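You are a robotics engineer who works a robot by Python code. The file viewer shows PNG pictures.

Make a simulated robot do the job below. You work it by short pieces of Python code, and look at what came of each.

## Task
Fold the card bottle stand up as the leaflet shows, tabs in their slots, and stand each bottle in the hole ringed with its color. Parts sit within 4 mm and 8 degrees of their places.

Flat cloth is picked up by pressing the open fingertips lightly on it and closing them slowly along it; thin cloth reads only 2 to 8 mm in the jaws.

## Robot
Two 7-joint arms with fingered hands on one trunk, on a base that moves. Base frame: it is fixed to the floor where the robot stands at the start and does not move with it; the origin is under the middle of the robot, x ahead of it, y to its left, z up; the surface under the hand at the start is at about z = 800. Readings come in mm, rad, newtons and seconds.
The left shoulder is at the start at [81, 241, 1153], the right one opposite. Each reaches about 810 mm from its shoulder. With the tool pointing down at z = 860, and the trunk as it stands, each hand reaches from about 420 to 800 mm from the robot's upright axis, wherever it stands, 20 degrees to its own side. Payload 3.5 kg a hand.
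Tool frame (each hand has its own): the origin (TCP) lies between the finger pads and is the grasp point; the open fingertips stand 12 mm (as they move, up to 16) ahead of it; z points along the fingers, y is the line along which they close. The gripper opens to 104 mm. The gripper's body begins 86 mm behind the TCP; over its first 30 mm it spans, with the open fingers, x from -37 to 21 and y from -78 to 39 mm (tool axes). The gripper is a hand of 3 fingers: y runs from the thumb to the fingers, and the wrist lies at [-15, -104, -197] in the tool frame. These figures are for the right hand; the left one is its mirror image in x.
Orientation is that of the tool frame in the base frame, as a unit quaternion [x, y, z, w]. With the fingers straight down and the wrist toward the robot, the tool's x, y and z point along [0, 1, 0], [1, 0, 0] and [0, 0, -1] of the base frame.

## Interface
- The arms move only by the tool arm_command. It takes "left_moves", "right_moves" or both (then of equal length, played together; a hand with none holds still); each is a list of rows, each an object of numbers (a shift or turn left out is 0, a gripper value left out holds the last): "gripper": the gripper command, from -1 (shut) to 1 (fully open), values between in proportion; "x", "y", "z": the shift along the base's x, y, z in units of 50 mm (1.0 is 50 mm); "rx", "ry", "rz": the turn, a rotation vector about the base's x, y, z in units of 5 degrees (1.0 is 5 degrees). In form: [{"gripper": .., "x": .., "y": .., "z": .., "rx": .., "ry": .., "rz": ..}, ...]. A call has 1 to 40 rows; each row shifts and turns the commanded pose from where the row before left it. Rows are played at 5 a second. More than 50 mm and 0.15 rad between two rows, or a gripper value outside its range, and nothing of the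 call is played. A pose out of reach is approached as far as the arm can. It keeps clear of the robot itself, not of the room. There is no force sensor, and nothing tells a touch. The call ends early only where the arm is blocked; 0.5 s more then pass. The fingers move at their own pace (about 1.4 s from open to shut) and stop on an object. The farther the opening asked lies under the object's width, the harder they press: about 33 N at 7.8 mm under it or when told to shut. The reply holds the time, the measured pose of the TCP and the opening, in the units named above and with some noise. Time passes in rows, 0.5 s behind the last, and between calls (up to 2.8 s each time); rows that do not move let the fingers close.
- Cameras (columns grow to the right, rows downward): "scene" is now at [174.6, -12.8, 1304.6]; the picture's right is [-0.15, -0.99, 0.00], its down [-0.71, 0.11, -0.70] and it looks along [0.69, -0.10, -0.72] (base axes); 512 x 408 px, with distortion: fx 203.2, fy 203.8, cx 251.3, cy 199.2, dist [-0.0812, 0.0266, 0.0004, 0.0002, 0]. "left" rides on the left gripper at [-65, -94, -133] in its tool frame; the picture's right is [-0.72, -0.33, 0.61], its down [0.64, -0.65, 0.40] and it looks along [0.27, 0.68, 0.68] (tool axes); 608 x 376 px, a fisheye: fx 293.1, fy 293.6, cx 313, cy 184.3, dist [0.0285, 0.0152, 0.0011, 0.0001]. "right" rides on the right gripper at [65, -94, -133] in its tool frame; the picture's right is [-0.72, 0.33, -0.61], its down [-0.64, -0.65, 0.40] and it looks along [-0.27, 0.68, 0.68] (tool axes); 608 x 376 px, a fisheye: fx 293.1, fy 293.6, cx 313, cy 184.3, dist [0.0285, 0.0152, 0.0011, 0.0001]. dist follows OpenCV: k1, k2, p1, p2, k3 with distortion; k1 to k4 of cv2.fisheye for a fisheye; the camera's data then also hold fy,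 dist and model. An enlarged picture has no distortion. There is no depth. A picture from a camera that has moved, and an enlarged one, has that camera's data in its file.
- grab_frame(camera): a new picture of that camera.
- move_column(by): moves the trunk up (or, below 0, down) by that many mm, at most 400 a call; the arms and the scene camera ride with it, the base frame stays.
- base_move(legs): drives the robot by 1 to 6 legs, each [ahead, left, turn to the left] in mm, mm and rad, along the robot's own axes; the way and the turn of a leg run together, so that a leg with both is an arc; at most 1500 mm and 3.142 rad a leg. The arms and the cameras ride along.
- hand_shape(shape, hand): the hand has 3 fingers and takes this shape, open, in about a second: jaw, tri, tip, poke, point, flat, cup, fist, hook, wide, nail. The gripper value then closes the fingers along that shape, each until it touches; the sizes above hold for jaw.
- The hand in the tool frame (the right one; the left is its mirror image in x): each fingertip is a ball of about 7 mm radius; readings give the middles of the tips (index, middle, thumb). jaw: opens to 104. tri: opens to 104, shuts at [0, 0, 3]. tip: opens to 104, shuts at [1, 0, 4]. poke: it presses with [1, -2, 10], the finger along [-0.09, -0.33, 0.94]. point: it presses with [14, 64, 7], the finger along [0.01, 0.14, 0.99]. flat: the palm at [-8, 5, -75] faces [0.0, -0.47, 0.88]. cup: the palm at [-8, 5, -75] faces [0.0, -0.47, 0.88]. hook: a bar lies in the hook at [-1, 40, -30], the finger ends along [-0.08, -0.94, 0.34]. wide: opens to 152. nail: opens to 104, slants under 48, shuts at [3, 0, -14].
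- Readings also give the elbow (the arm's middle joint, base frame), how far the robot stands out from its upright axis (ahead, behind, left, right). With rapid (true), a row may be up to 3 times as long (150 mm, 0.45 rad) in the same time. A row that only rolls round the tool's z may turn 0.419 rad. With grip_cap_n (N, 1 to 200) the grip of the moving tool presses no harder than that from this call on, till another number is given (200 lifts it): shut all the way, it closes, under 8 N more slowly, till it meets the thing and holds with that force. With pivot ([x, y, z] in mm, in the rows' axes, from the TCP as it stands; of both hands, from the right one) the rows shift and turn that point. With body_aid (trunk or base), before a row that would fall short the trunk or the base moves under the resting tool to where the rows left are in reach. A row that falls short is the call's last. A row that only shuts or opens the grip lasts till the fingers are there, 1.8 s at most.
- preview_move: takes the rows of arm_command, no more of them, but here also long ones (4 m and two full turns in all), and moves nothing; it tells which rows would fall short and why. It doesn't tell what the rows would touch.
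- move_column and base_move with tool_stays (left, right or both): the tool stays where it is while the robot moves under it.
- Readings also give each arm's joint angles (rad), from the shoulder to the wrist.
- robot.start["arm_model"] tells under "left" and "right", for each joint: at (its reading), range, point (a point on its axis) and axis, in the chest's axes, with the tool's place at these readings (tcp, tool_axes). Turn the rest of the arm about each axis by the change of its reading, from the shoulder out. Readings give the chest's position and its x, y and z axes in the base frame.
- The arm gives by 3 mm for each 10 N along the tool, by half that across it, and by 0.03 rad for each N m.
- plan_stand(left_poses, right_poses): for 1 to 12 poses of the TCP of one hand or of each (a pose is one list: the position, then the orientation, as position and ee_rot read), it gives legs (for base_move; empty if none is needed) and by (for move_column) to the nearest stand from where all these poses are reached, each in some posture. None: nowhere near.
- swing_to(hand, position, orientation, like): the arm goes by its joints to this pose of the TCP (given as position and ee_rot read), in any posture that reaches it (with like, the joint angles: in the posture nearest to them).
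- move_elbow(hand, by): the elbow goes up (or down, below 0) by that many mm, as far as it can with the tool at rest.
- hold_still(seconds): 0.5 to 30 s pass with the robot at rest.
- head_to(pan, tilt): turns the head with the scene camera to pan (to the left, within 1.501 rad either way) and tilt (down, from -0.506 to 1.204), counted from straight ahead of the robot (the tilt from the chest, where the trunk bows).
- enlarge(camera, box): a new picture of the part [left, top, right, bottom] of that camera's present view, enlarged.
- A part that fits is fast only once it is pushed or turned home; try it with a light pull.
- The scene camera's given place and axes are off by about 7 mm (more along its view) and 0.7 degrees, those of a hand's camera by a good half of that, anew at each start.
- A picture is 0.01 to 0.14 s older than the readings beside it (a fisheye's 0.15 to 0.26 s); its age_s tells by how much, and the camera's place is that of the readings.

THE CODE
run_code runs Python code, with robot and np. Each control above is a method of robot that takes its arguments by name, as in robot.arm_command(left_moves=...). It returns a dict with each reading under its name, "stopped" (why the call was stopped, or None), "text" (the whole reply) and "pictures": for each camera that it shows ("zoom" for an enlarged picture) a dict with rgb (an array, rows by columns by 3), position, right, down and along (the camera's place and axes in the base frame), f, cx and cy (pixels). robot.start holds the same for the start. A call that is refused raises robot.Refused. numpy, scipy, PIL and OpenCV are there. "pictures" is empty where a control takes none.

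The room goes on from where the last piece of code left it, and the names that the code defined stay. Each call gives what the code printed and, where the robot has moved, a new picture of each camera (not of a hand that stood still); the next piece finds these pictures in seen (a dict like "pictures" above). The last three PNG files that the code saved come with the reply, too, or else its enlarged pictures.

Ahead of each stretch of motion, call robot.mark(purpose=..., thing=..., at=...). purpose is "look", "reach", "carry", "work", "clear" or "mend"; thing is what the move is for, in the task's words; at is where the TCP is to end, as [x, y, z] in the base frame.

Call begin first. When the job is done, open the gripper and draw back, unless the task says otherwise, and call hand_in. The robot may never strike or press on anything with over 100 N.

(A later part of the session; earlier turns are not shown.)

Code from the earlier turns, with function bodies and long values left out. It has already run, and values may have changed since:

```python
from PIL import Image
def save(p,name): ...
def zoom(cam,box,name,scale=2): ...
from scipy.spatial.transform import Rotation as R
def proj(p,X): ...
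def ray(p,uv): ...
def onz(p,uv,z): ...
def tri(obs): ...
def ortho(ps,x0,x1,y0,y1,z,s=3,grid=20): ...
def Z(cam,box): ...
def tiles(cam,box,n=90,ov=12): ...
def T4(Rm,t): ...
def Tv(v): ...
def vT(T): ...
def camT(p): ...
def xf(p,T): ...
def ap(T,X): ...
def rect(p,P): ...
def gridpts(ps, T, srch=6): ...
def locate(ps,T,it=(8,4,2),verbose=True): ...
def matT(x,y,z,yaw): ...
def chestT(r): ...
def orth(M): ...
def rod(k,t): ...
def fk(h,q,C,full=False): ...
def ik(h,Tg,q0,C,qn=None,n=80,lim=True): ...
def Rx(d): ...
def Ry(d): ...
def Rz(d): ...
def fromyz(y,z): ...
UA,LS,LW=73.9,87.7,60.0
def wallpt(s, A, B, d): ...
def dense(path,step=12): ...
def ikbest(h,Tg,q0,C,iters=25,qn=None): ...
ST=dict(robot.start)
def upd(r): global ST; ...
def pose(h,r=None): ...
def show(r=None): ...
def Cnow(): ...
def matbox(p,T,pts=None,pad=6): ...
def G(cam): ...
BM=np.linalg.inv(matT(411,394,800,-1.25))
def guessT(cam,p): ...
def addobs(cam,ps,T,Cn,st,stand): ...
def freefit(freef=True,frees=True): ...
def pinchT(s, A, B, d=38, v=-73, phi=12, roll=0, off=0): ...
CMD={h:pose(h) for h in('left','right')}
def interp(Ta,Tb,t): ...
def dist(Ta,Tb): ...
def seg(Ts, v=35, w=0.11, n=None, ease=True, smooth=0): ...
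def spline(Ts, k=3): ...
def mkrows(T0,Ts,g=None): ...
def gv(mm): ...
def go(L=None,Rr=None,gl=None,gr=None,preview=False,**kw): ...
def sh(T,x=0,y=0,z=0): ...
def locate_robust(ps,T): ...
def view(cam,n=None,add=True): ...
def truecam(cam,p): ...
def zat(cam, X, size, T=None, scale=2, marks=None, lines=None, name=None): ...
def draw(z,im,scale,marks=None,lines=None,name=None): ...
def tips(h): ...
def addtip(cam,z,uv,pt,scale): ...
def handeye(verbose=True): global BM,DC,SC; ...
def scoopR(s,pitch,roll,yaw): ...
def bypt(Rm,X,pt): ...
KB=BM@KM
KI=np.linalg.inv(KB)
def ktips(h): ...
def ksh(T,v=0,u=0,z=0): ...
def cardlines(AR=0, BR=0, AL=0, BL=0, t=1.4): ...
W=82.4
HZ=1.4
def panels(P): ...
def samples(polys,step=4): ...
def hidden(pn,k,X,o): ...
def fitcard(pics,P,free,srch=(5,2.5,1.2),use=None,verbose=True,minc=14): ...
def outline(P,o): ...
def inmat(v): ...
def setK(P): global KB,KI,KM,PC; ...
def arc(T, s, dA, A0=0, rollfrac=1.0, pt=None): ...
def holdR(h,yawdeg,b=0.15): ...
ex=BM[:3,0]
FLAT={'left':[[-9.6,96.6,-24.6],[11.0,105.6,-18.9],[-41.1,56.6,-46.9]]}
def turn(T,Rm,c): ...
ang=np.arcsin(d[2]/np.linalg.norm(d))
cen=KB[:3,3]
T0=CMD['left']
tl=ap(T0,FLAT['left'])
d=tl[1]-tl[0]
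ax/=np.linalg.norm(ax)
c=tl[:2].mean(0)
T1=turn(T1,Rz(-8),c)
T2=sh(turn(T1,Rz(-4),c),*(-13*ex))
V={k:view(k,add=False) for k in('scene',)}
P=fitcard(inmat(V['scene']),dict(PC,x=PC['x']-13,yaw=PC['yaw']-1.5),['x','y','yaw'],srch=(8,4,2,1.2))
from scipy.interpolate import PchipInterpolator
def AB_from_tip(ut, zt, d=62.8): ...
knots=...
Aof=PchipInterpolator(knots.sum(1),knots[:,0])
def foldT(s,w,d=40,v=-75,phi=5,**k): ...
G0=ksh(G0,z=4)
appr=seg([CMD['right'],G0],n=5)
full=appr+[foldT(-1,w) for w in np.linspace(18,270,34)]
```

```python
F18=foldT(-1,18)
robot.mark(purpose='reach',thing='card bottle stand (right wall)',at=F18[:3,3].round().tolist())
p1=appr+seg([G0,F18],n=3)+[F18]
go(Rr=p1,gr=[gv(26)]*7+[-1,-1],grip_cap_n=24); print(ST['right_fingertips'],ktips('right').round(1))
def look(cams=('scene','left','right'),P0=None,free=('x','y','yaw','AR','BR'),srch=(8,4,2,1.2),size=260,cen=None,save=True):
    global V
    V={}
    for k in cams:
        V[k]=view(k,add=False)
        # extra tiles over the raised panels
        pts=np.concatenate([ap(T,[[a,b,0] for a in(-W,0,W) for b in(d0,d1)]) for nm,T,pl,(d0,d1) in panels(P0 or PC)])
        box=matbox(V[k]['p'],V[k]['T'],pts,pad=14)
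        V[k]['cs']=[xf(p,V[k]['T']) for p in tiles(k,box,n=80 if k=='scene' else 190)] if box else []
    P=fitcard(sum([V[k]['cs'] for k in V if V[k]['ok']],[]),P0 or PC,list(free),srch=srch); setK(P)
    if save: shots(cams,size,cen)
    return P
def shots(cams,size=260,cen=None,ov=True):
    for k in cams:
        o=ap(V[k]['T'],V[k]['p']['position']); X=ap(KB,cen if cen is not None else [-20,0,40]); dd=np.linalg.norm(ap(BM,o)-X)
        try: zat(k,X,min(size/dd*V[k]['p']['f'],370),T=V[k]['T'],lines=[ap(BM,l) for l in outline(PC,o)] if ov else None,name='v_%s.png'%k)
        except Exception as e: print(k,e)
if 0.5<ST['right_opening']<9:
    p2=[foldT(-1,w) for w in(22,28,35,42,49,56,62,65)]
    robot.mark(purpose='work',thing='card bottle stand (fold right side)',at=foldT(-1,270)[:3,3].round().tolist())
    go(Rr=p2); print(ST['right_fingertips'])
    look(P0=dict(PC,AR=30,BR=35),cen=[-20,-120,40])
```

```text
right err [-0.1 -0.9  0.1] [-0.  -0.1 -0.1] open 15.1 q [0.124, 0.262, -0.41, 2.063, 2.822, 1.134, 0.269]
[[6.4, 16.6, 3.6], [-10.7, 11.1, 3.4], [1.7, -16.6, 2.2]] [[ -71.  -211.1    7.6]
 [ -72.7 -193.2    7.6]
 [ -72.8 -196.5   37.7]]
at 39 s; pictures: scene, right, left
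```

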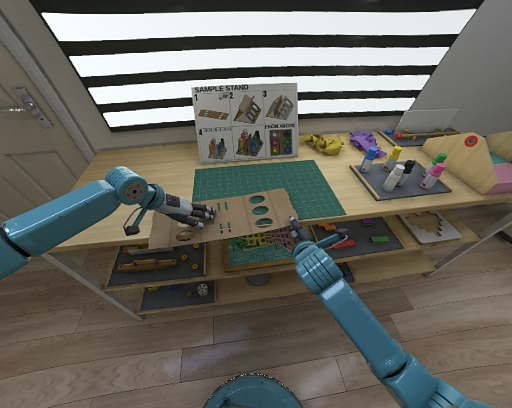

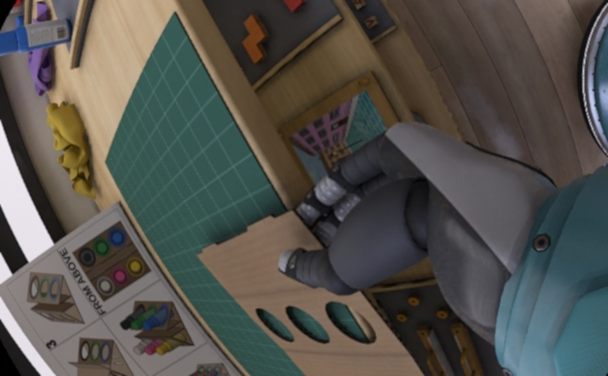

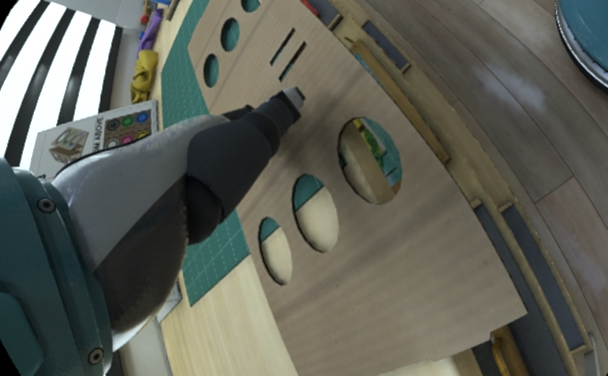

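```python
r=upd(robot.arm_command(right_moves=[{'gripper':-1}])); print(ST['right_opening'],ST['right_fingertips'],ktips('right').round(1),ST['time'])
look(P0=dict(PC,AR=6,BR=8),cen=[-50,-160,20],size=200)
```

```text
7.0 [[5.8, 11.4, 2.9], [-11.0, 9.2, 3.5], [0.7, -0.8, 1.2]] [[ -71.6 -208.6   12.1]
 [ -72.4 -191.9    9. ]
 [ -73.7 -200.1   22.1]] 40.1
n 252 rms 0.075 cam in mat [-375.  -138.7  496.1] mat in nominal [397.  410.2 804.7] [ 0.01  0.48 -0.63]
n 127 rms 0.068 cam in mat [-80.7  78.7 130.2] mat in nominal [410.3 395.6 800.2] [ 0.01 -0.11 -1.39]
n 169 rms 0.035 cam in mat [-150.  -362.1  135.3] mat in nominal [413.7 398.5 798.7] [-0.02 -0.09 -0.87]
{'x': 42.0, 'y': -106.65, 'yaw': 3.18, 'AR': 5.17, 'BR': 1.11, 'AL': -0.06, 'BL': 0.0} med 0.16 {'slope1': 260, 'wall1': 117, 'base': 294, 'slope-1': 449, 'wall-1': 138}
at 40 s; pictures: scene, right, left, v_scene.png, v_left.png, v_right.png
```

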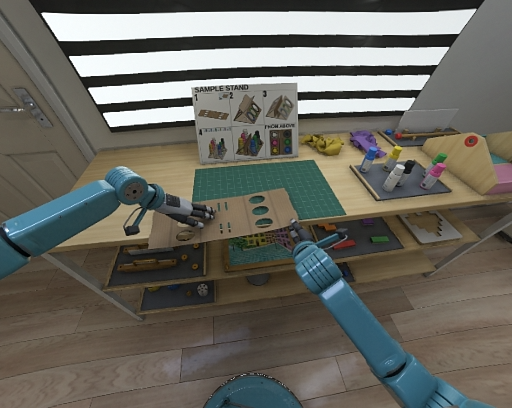

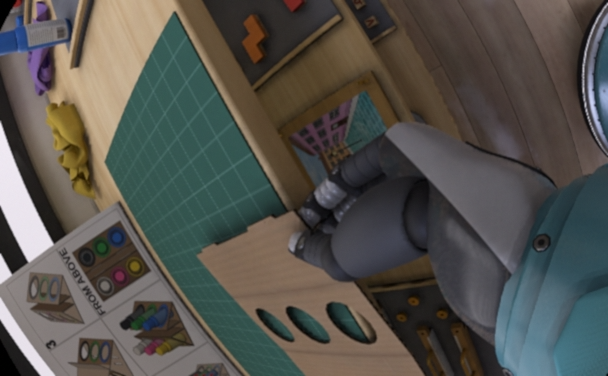

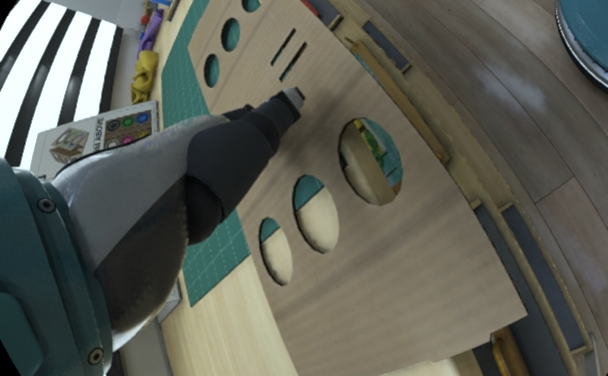

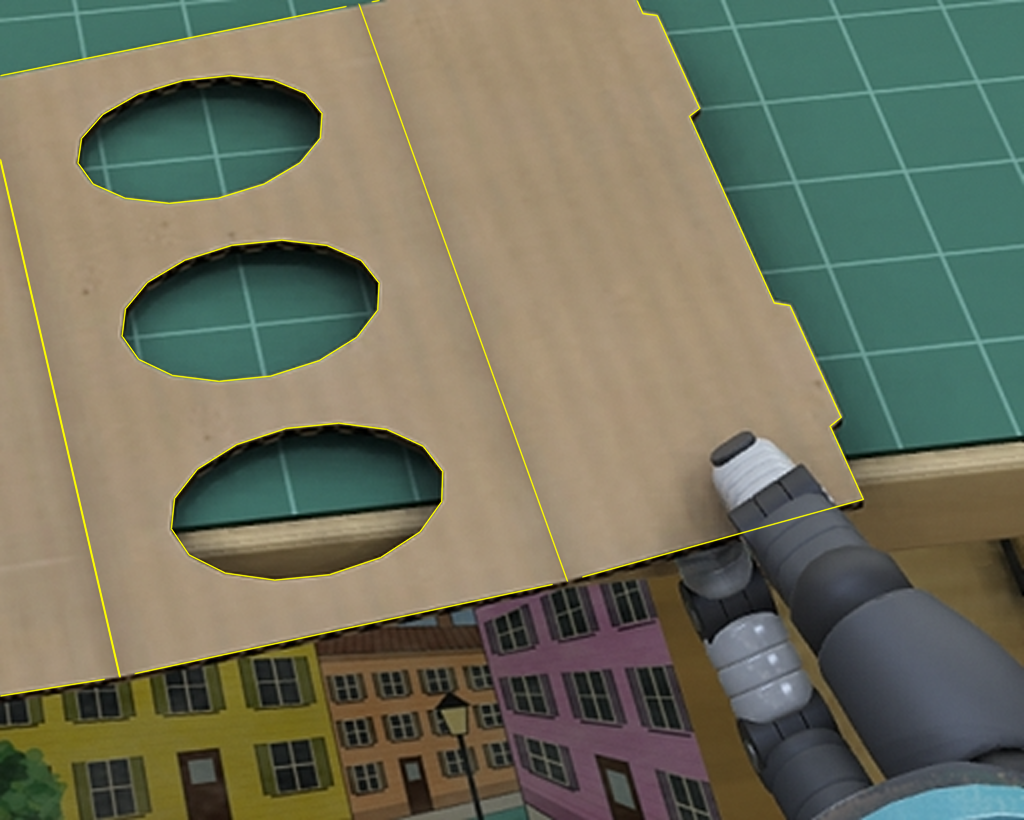

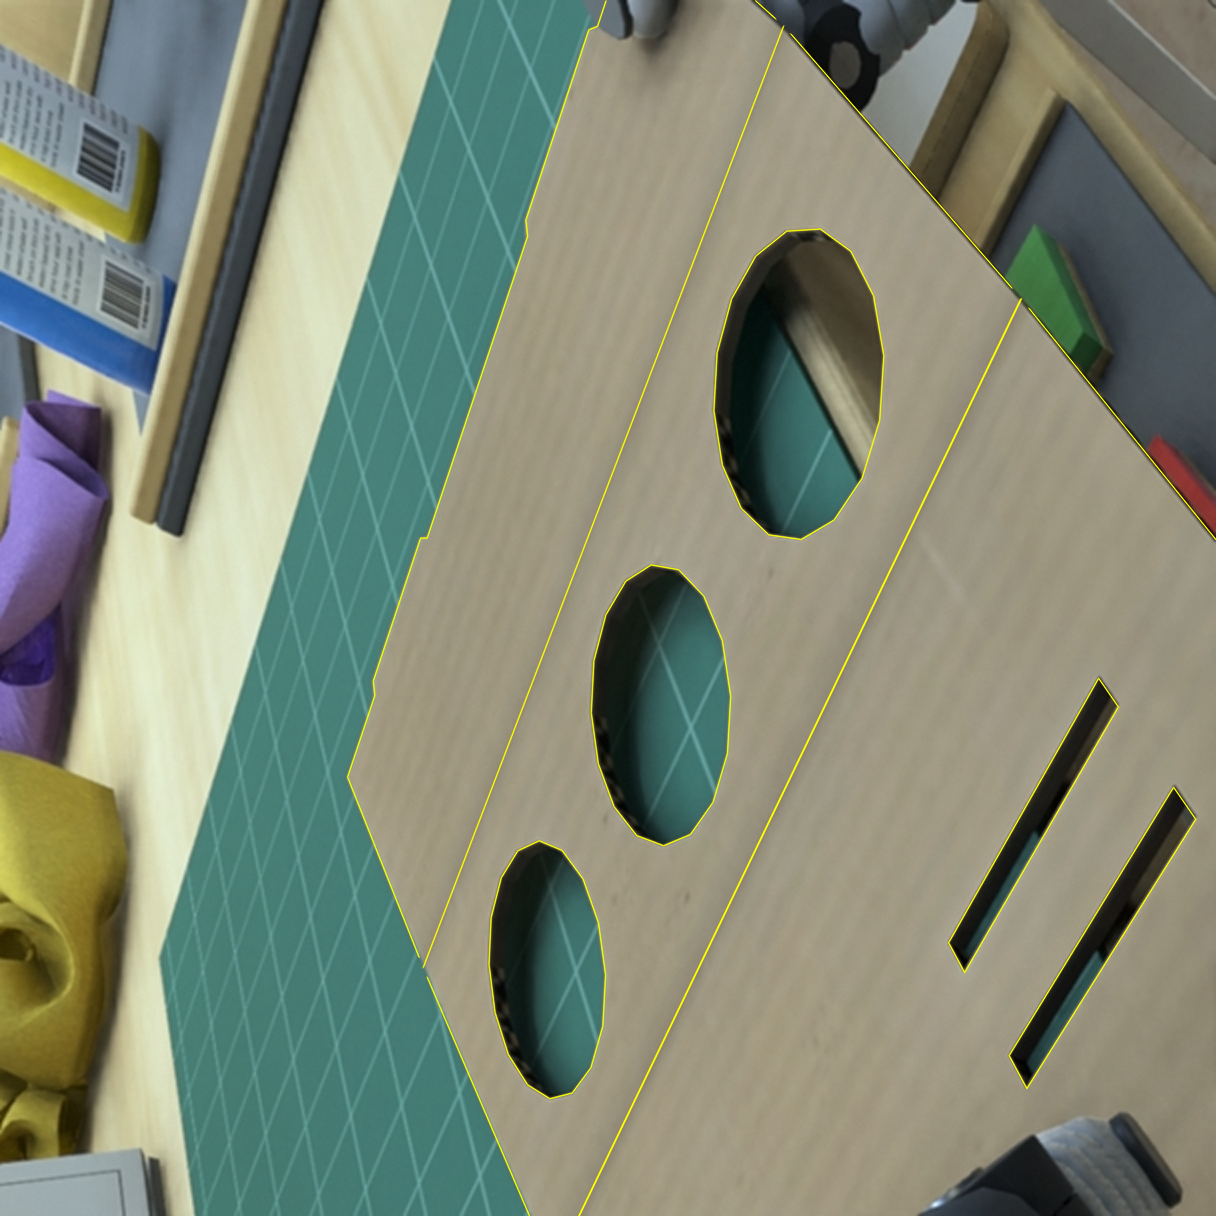

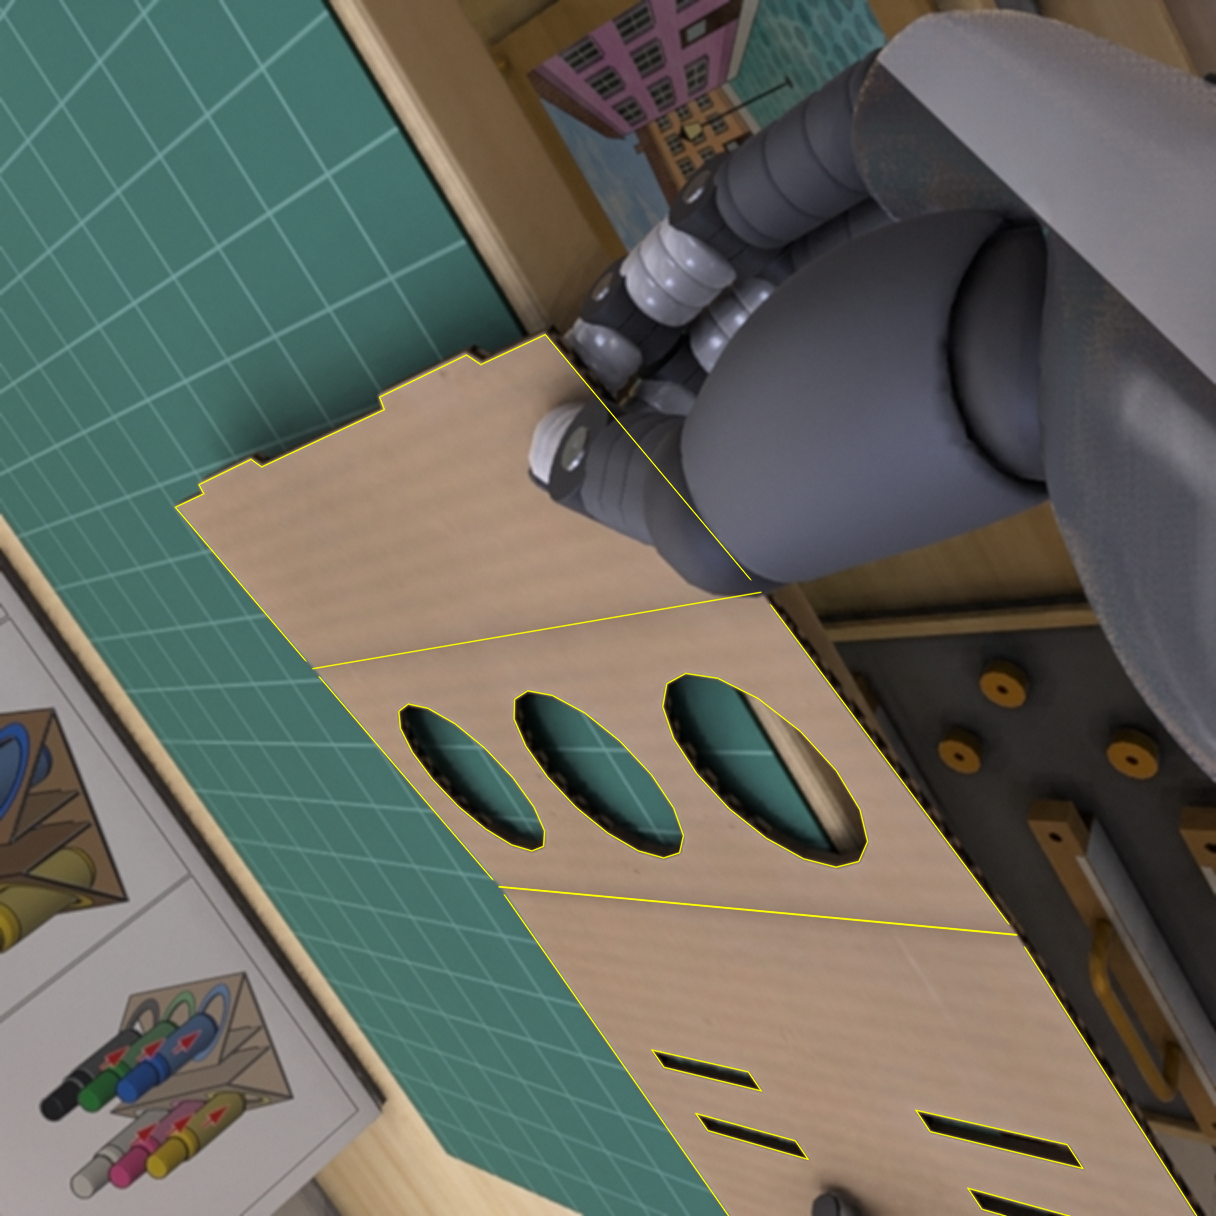

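```python
r=upd(robot.hold_still(seconds=0.5)); print(ST['right_opening'],ST['right_fingertips'],ktips('right').round(1),ST['time'],(KI@pose('right'))[:3,3])
look(cen=[-70,-195,15],size=90)
```

```text
6.7 [[6.1, 12.1, 2.8], [-11.0, 9.2, 3.5], [0.7, -0.8, 1.2]] [[ -71.1 -209.    11.6]
 [ -71.9 -191.8    9.1]
 [ -73.2 -200.    22.2]] 40.6 [ -74.43016395 -199.69534894   21.29405706]
n 252 rms 0.074 cam in mat [-375.  -138.7  496.1] mat in nominal [396.9 410.1 804.8] [ 0.01  0.48 -0.63]
n 127 rms 0.074 cam in mat [-80.7  78.6 130.2] mat in nominal [410.3 395.6 800.2] [ 0.02 -0.11 -1.4 ]
n 166 rms 0.054 cam in mat [-149.9 -361.8  135.4] mat in nominal [413.7 398.2 798.8] [-0.04 -0.12 -0.87]
{'x': 42.02, 'y': -106.6, 'yaw': 3.2, 'AR': 5.1, 'BR': 1.68, 'AL': -0.06, 'BL': 0.0} med 0.15 {'slope1': 261, 'wall1': 121, 'base': 298, 'slope-1': 418, 'wall-1': 139}
left -7 is not a number from 0 to 376
at 41 s; pictures: scene, v_scene.png, v_right.png
```

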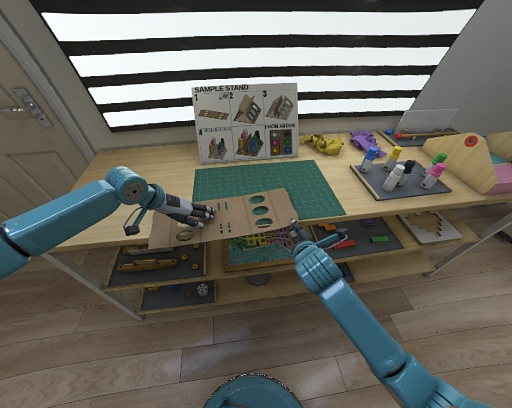

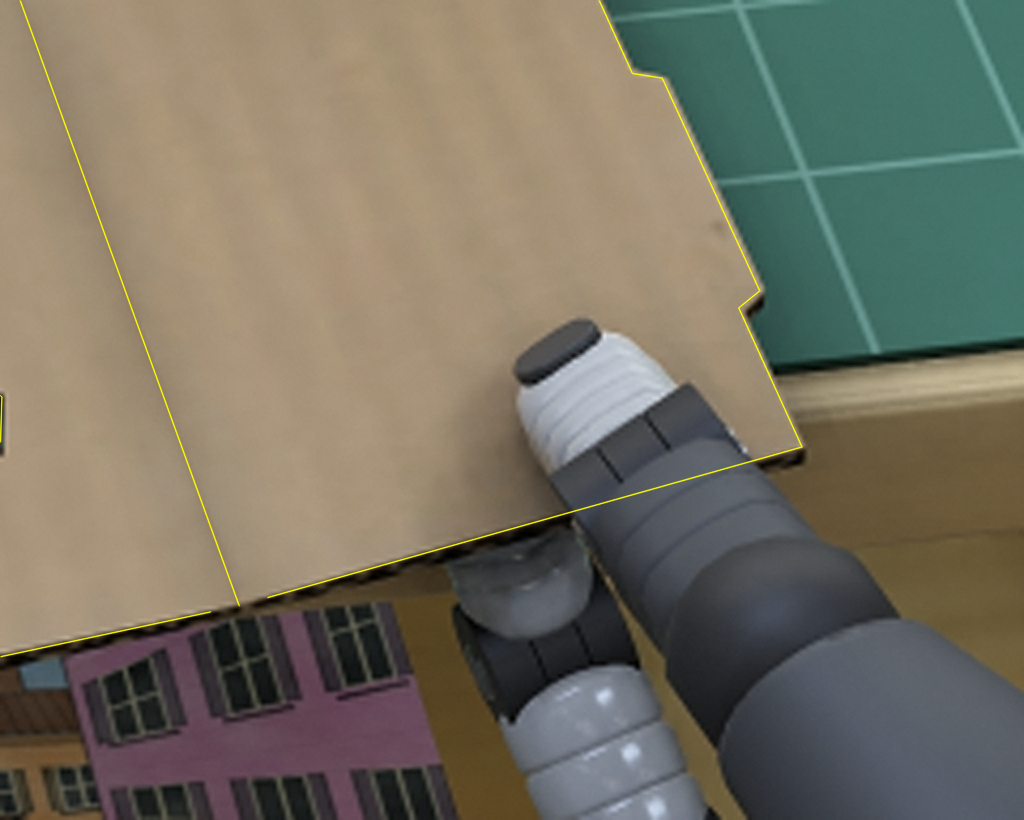

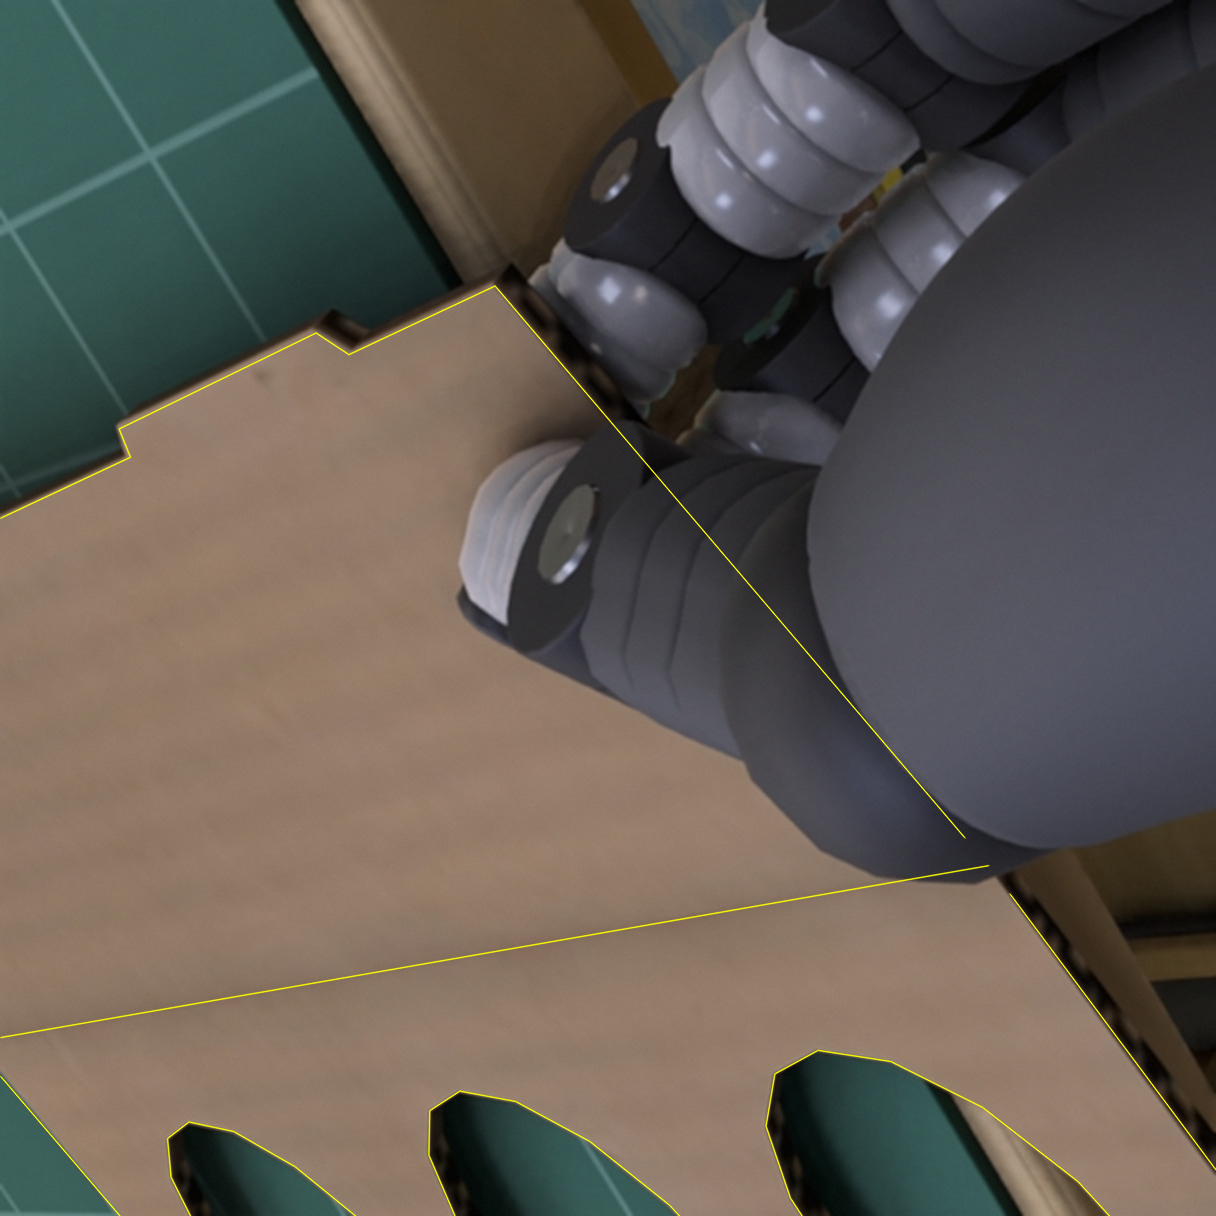

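```python
def wallT(s,A,B): return T4(Rx(s*(A+B))@np.diag([1.,s,1.]),wallpt(s,A,B,0))   # wall coords (v,d,n) -> card
def pinchinfo(h,s):
    A,B=(PC['AR'],PC['BR']) if s<0 else (PC['AL'],PC['BL'])
    Wi=np.linalg.inv(wallT(s,A,B))@KI; H=Wi@pose(h)
    print('TCP in wall',H[:3,3].round(1),'tips',ap(H,ST[h+'_fingertips']).round(1).tolist(),'lead',np.degrees(np.arctan2(H[1,1],-H[2,1])).round(1),'phi',np.degrees(np.arcsin(H[1,2])).round(1),'tiltv',np.degrees(np.arcsin(H[0,1])).round(1))
    return H
H=pinchinfo('right',-1)
pw=np.array([-72.5,H[1,3]-1.0,0]); PP=ap(np.linalg.inv(H),pw); print(pw,PP)
def foldP(s,A,B,lead,pw,PP,phi=5):
    Rm=pinchT(s,A,B,phi=phi,roll=lead)[:3,:3]
    return KB@bypt(Rm,ap(wallT(s,A,B),pw),PP)
def ABpath(knots,leads,step=8,w0=None,w1=None,ease=True):
    k=np.array(knots,float); w=k.sum(1); Af=PchipInterpolator(w,k[:,0]); Lf=PchipInterpolator(w,leads)
    w0=w[0] if w0 is None else w0; w1=w[-1] if w1 is None else w1
    ww=np.linspace(w0,w1,400); c=np.r_[0,np.cumsum(np.maximum(np.abs(np.diff(ww+Lf(ww))),np.abs(np.diff(Af(ww)))*1.0))]
    n=int(np.ceil(c[-1]/step))+(2 if ease else 0); wt=np.ones(n)
    if ease and n>=4: wt[0]=0.45;wt[1]=0.85;wt[-2]=0.7;wt[-1]=0.3
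    ws=np.interp(np.cumsum(wt)/wt.sum()*c[-1],c,ww)
    return [(float(Af(x)),x-float(Af(x)),float(Lf(x))) for x in ws]
kn=[(PC['AR'],PC['BR']),(30,9),(55,18),(75,32),(87,56),(92,86),(97,113),AB_from_tip(12.3,42),AB_from_tip(12,25),AB_from_tip(12,12),AB_from_tip(12,0.6)]
ld=[11.2,16,22,24,22,17,13,11,10,9,8]
print((foldP(-1,kn[0][0],kn[0][1],11.2,pw,PP)-CMD['right'])[:3,3])
r=go(Rr=[foldP(-1,*x,pw,PP) for x in ABpath(kn,ld)],preview=True)
p2=[foldP(-1,*x,pw,PP) for x in ABpath(kn,ld,w1=107)]
robot.mark(purpose='work',thing='card bottle stand (fold right side)',at=foldP(-1,135,135,8,pw,PP)[:3,3].round().tolist())
if 'every row' in r['text']:
    go(Rr=p2); print(ST['right_fingertips'])
    look(P0=dict(PC,AR=75,BR=30),cen=[-20,-80,80],size=260); pinchinfo('right',-1)
```

```text
TCP in wall [-74.5  39.6   7.5] tips [[-71.3, 47.7, -3.3], [-72.0, 30.4, -3.8], [-73.3, 40.1, 8.4]] lead 11.2 phi -4.7 tiltv -0.1
[-72.5         38.62735133   0.        ] [-2.25454745  7.12760133  2.24841569]
[-0.02533495 -0.37059353 -0.11139238]
every row is in reach
right fingertips at the last pose, as now bent (base frame): [[380.0, 277.0, 815.0], [379.0, 276.0, 833.0], [378.0, 265.0, 822.0]]
right err [-1.  -0.6  1.6] [ 0.2 -0.3  0.1] open 6.2 q [0.527, 0.134, -1.14, 1.566, 1.595, 1.637, -0.691]
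[[7.5, 14.3, 3.2], [-10.7, 8.0, 3.5], [2.0, -1.3, 1.1]]
n 270 rms 0.075 cam in mat [-376.  -138.9  497.1] mat in nominal [396.9 410.1 804.7] [ 0.01  0.48 -0.63]
n 84 rms 0.066 cam in mat [-81.4  79.2 129.9] mat in nominal [409.2 394.7 801.8] [-0.16 -0.01 -1.49]
n 83 rms 0.058 cam in mat [-167.1  -72.4  115.2] mat in nominal [415.4 392.5 801.4] [-0.16  0.31 -1.03]
{'x': 41.39, 'y': -106.56, 'yaw': 2.98, 'AR': 75.93, 'BR': 34.29, 'AL': -0.06, 'BL': 0.0} med 0.2 {'base': 289, 'slope1': 279, 'wall1': 137, 'slope-1': 269, 'wall-1': 162}
TCP in wall [-74.6  38.7   2.8] tips [[-70.8, 50.5, -8.1], [-72.0, 31.2, -8.6], [-73.4, 40.0, 4.6]] lead 20.6 phi -4.3 tiltv 0.0
at 45 s; pictures: scene, right, v_scene.png, v_left.png, v_right.png
```

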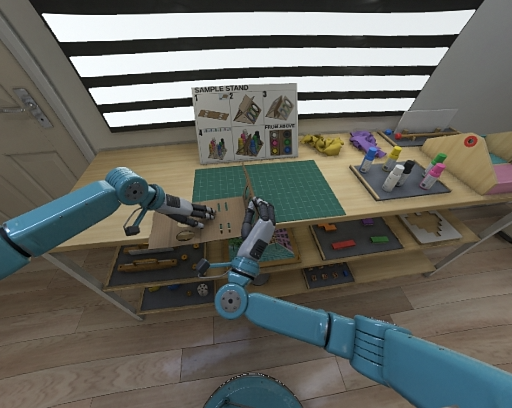

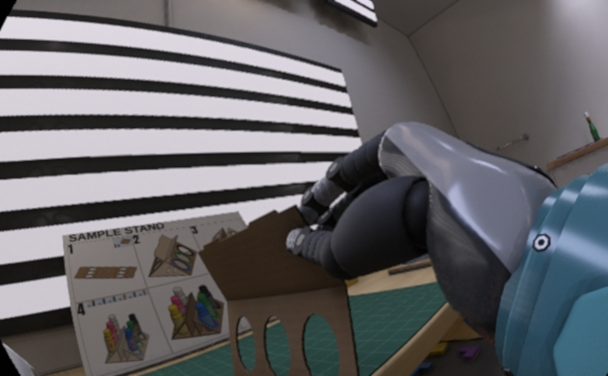

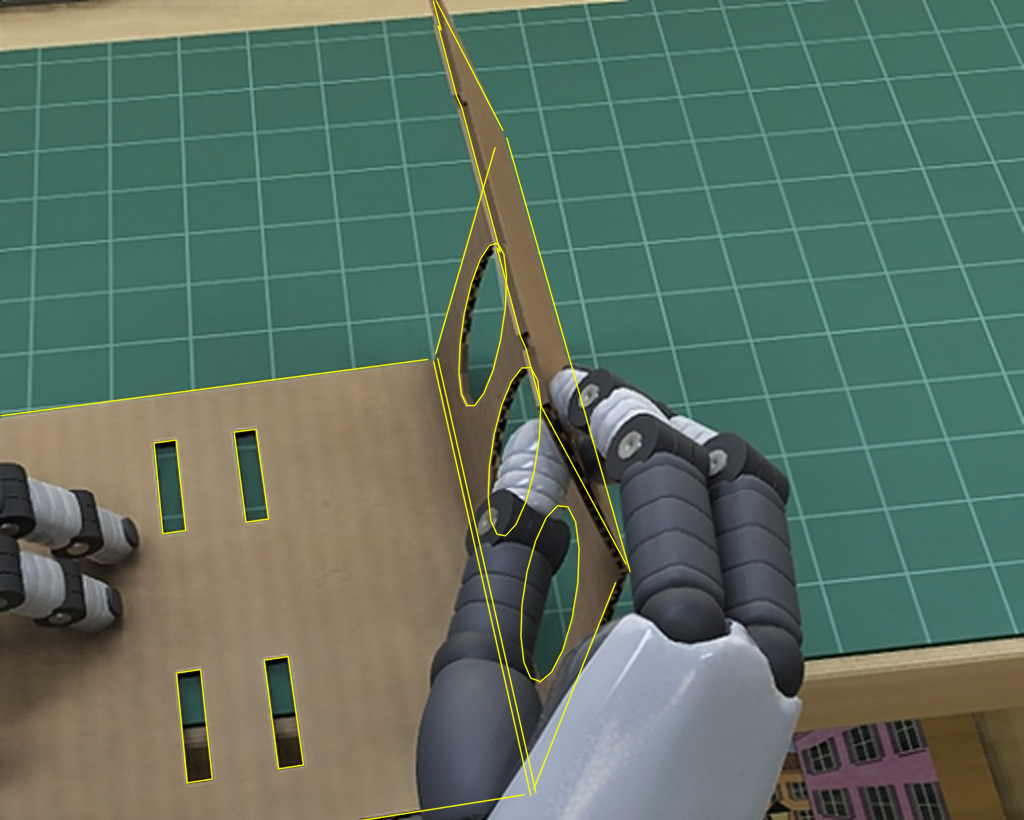

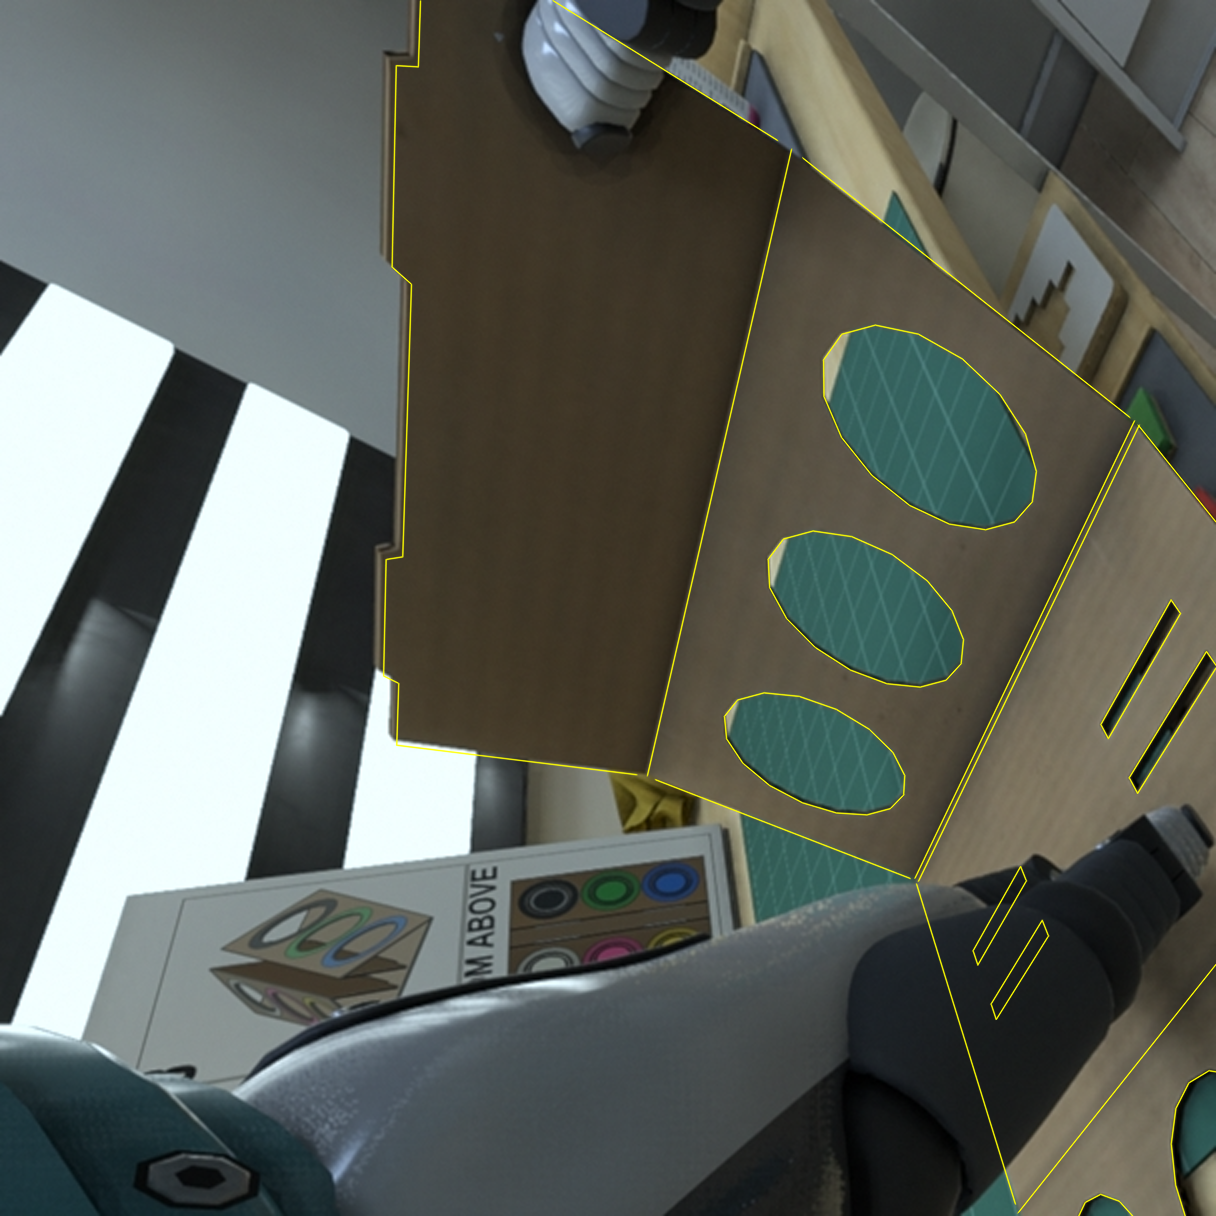

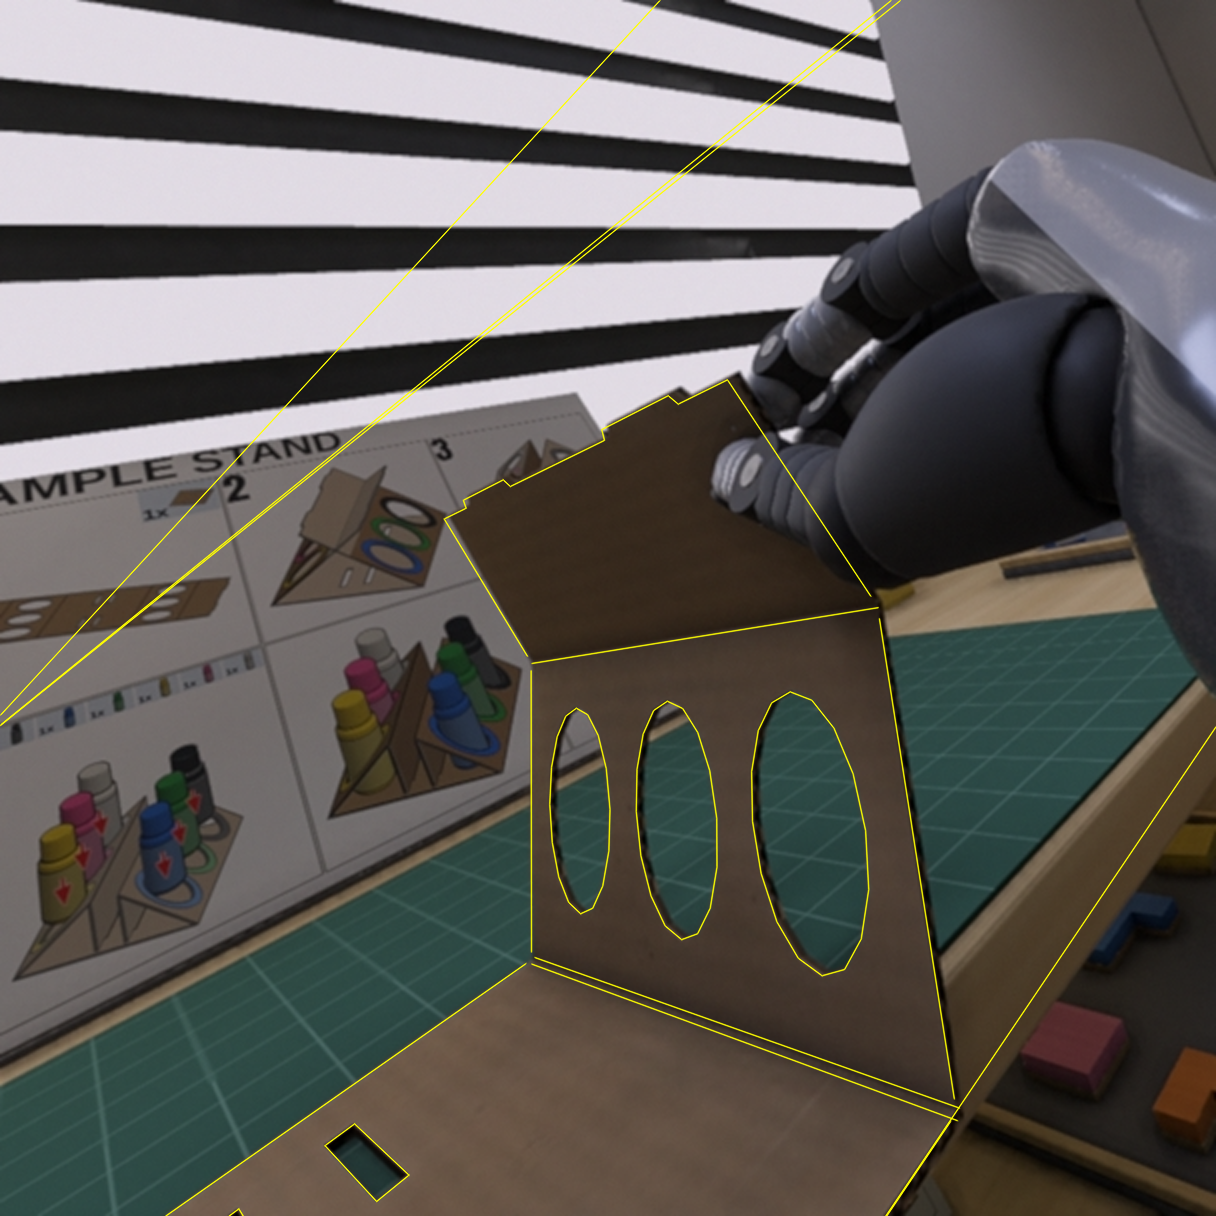

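```python
H=pinchinfo('right',-1)
pw=np.array([-72.5,40.0,0]); PP=ap(np.linalg.inv(H),pw); print(PP)
kn=[(PC['AR'],PC['BR']),(87,58),(92,86),(97,113),AB_from_tip(12.3,42),AB_from_tip(12,25),AB_from_tip(12,14)]
ld=[20.6,20,16,12,10,9,8]
d0=CMD['right'][:3,3]-foldP(-1,*kn[0],20.6,pw,PP)[:3,3]; print(d0)
ab=ABpath(kn,ld); p2=[foldP(-1,*x,pw,PP) for x in ab]
p2=[sh(T,*(d0*max(0,1-i/6))) for i,T in enumerate(p2)]
go(Rr=p2); print(ST['right_fingertips'],len(p2))
look(P0=dict(PC,AR=ab[-1][0],BR=ab[-1][1]),cen=[-20,-12,25],size=200); pinchinfo('right',-1)
def tabpos(s):
    A,B=(PC['AR'],PC['BR']) if s<0 else (PC['AL'],PC['BL']); return wallpt(s,A,B,62.8)[1:].round(2)
print('tab',tabpos(-1))
```

```text
TCP in wall [-74.6  38.7   2.8] tips [[-70.8, 50.5, -8.1], [-72.0, 31.2, -8.6], [-73.4, 40.0, 4.6]] lead 20.6 phi -4.3 tiltv 0.0
[0.45504479 3.05074879 2.10419741]
[ 1.01483063  0.60612207 -1.58816651]
right err [-0.3 -0.1 -1.2] [ 0.  -0.2 -0. ] open 6.1 q [0.737, 0.552, -1.456, 1.696, 1.628, 0.698, -2.478]
[[6.4, 11.5, 2.2], [-10.1, 8.1, 3.0], [0.5, -2.3, 1.0]] 19
n 303 rms 0.076 cam in mat [-375.5 -138.7  496.6] mat in nominal [396.9 410.2 804.8] [ 0.01  0.48 -0.63]
n 47 rms 0.087 cam in mat [-81.2  79.  130.1] mat in nominal [409.2 395.3 801.6] [-0.11  0.01 -1.52]
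few grid pts 0
{'x': 41.19, 'y': -106.51, 'yaw': 2.94, 'AR': 124.05, 'BR': 133.07, 'AL': -0.06, 'BL': 0.0} med 0.15 {'base': 159, 'slope1': 252, 'wall1': 115, 'slope-1': 50, 'wall-1': 84}
TCP in wall [-74.7  39.    4.6] tips [[-72.0, 46.7, -6.0], [-72.7, 29.9, -4.8], [-73.7, 39.1, 6.9]] lead 7.6 phi -5.1 tiltv -0.0
tab [-10.8   12.84]
at 49 s; pictures: scene, right, v_scene.png, v_left.png, v_right.png
```

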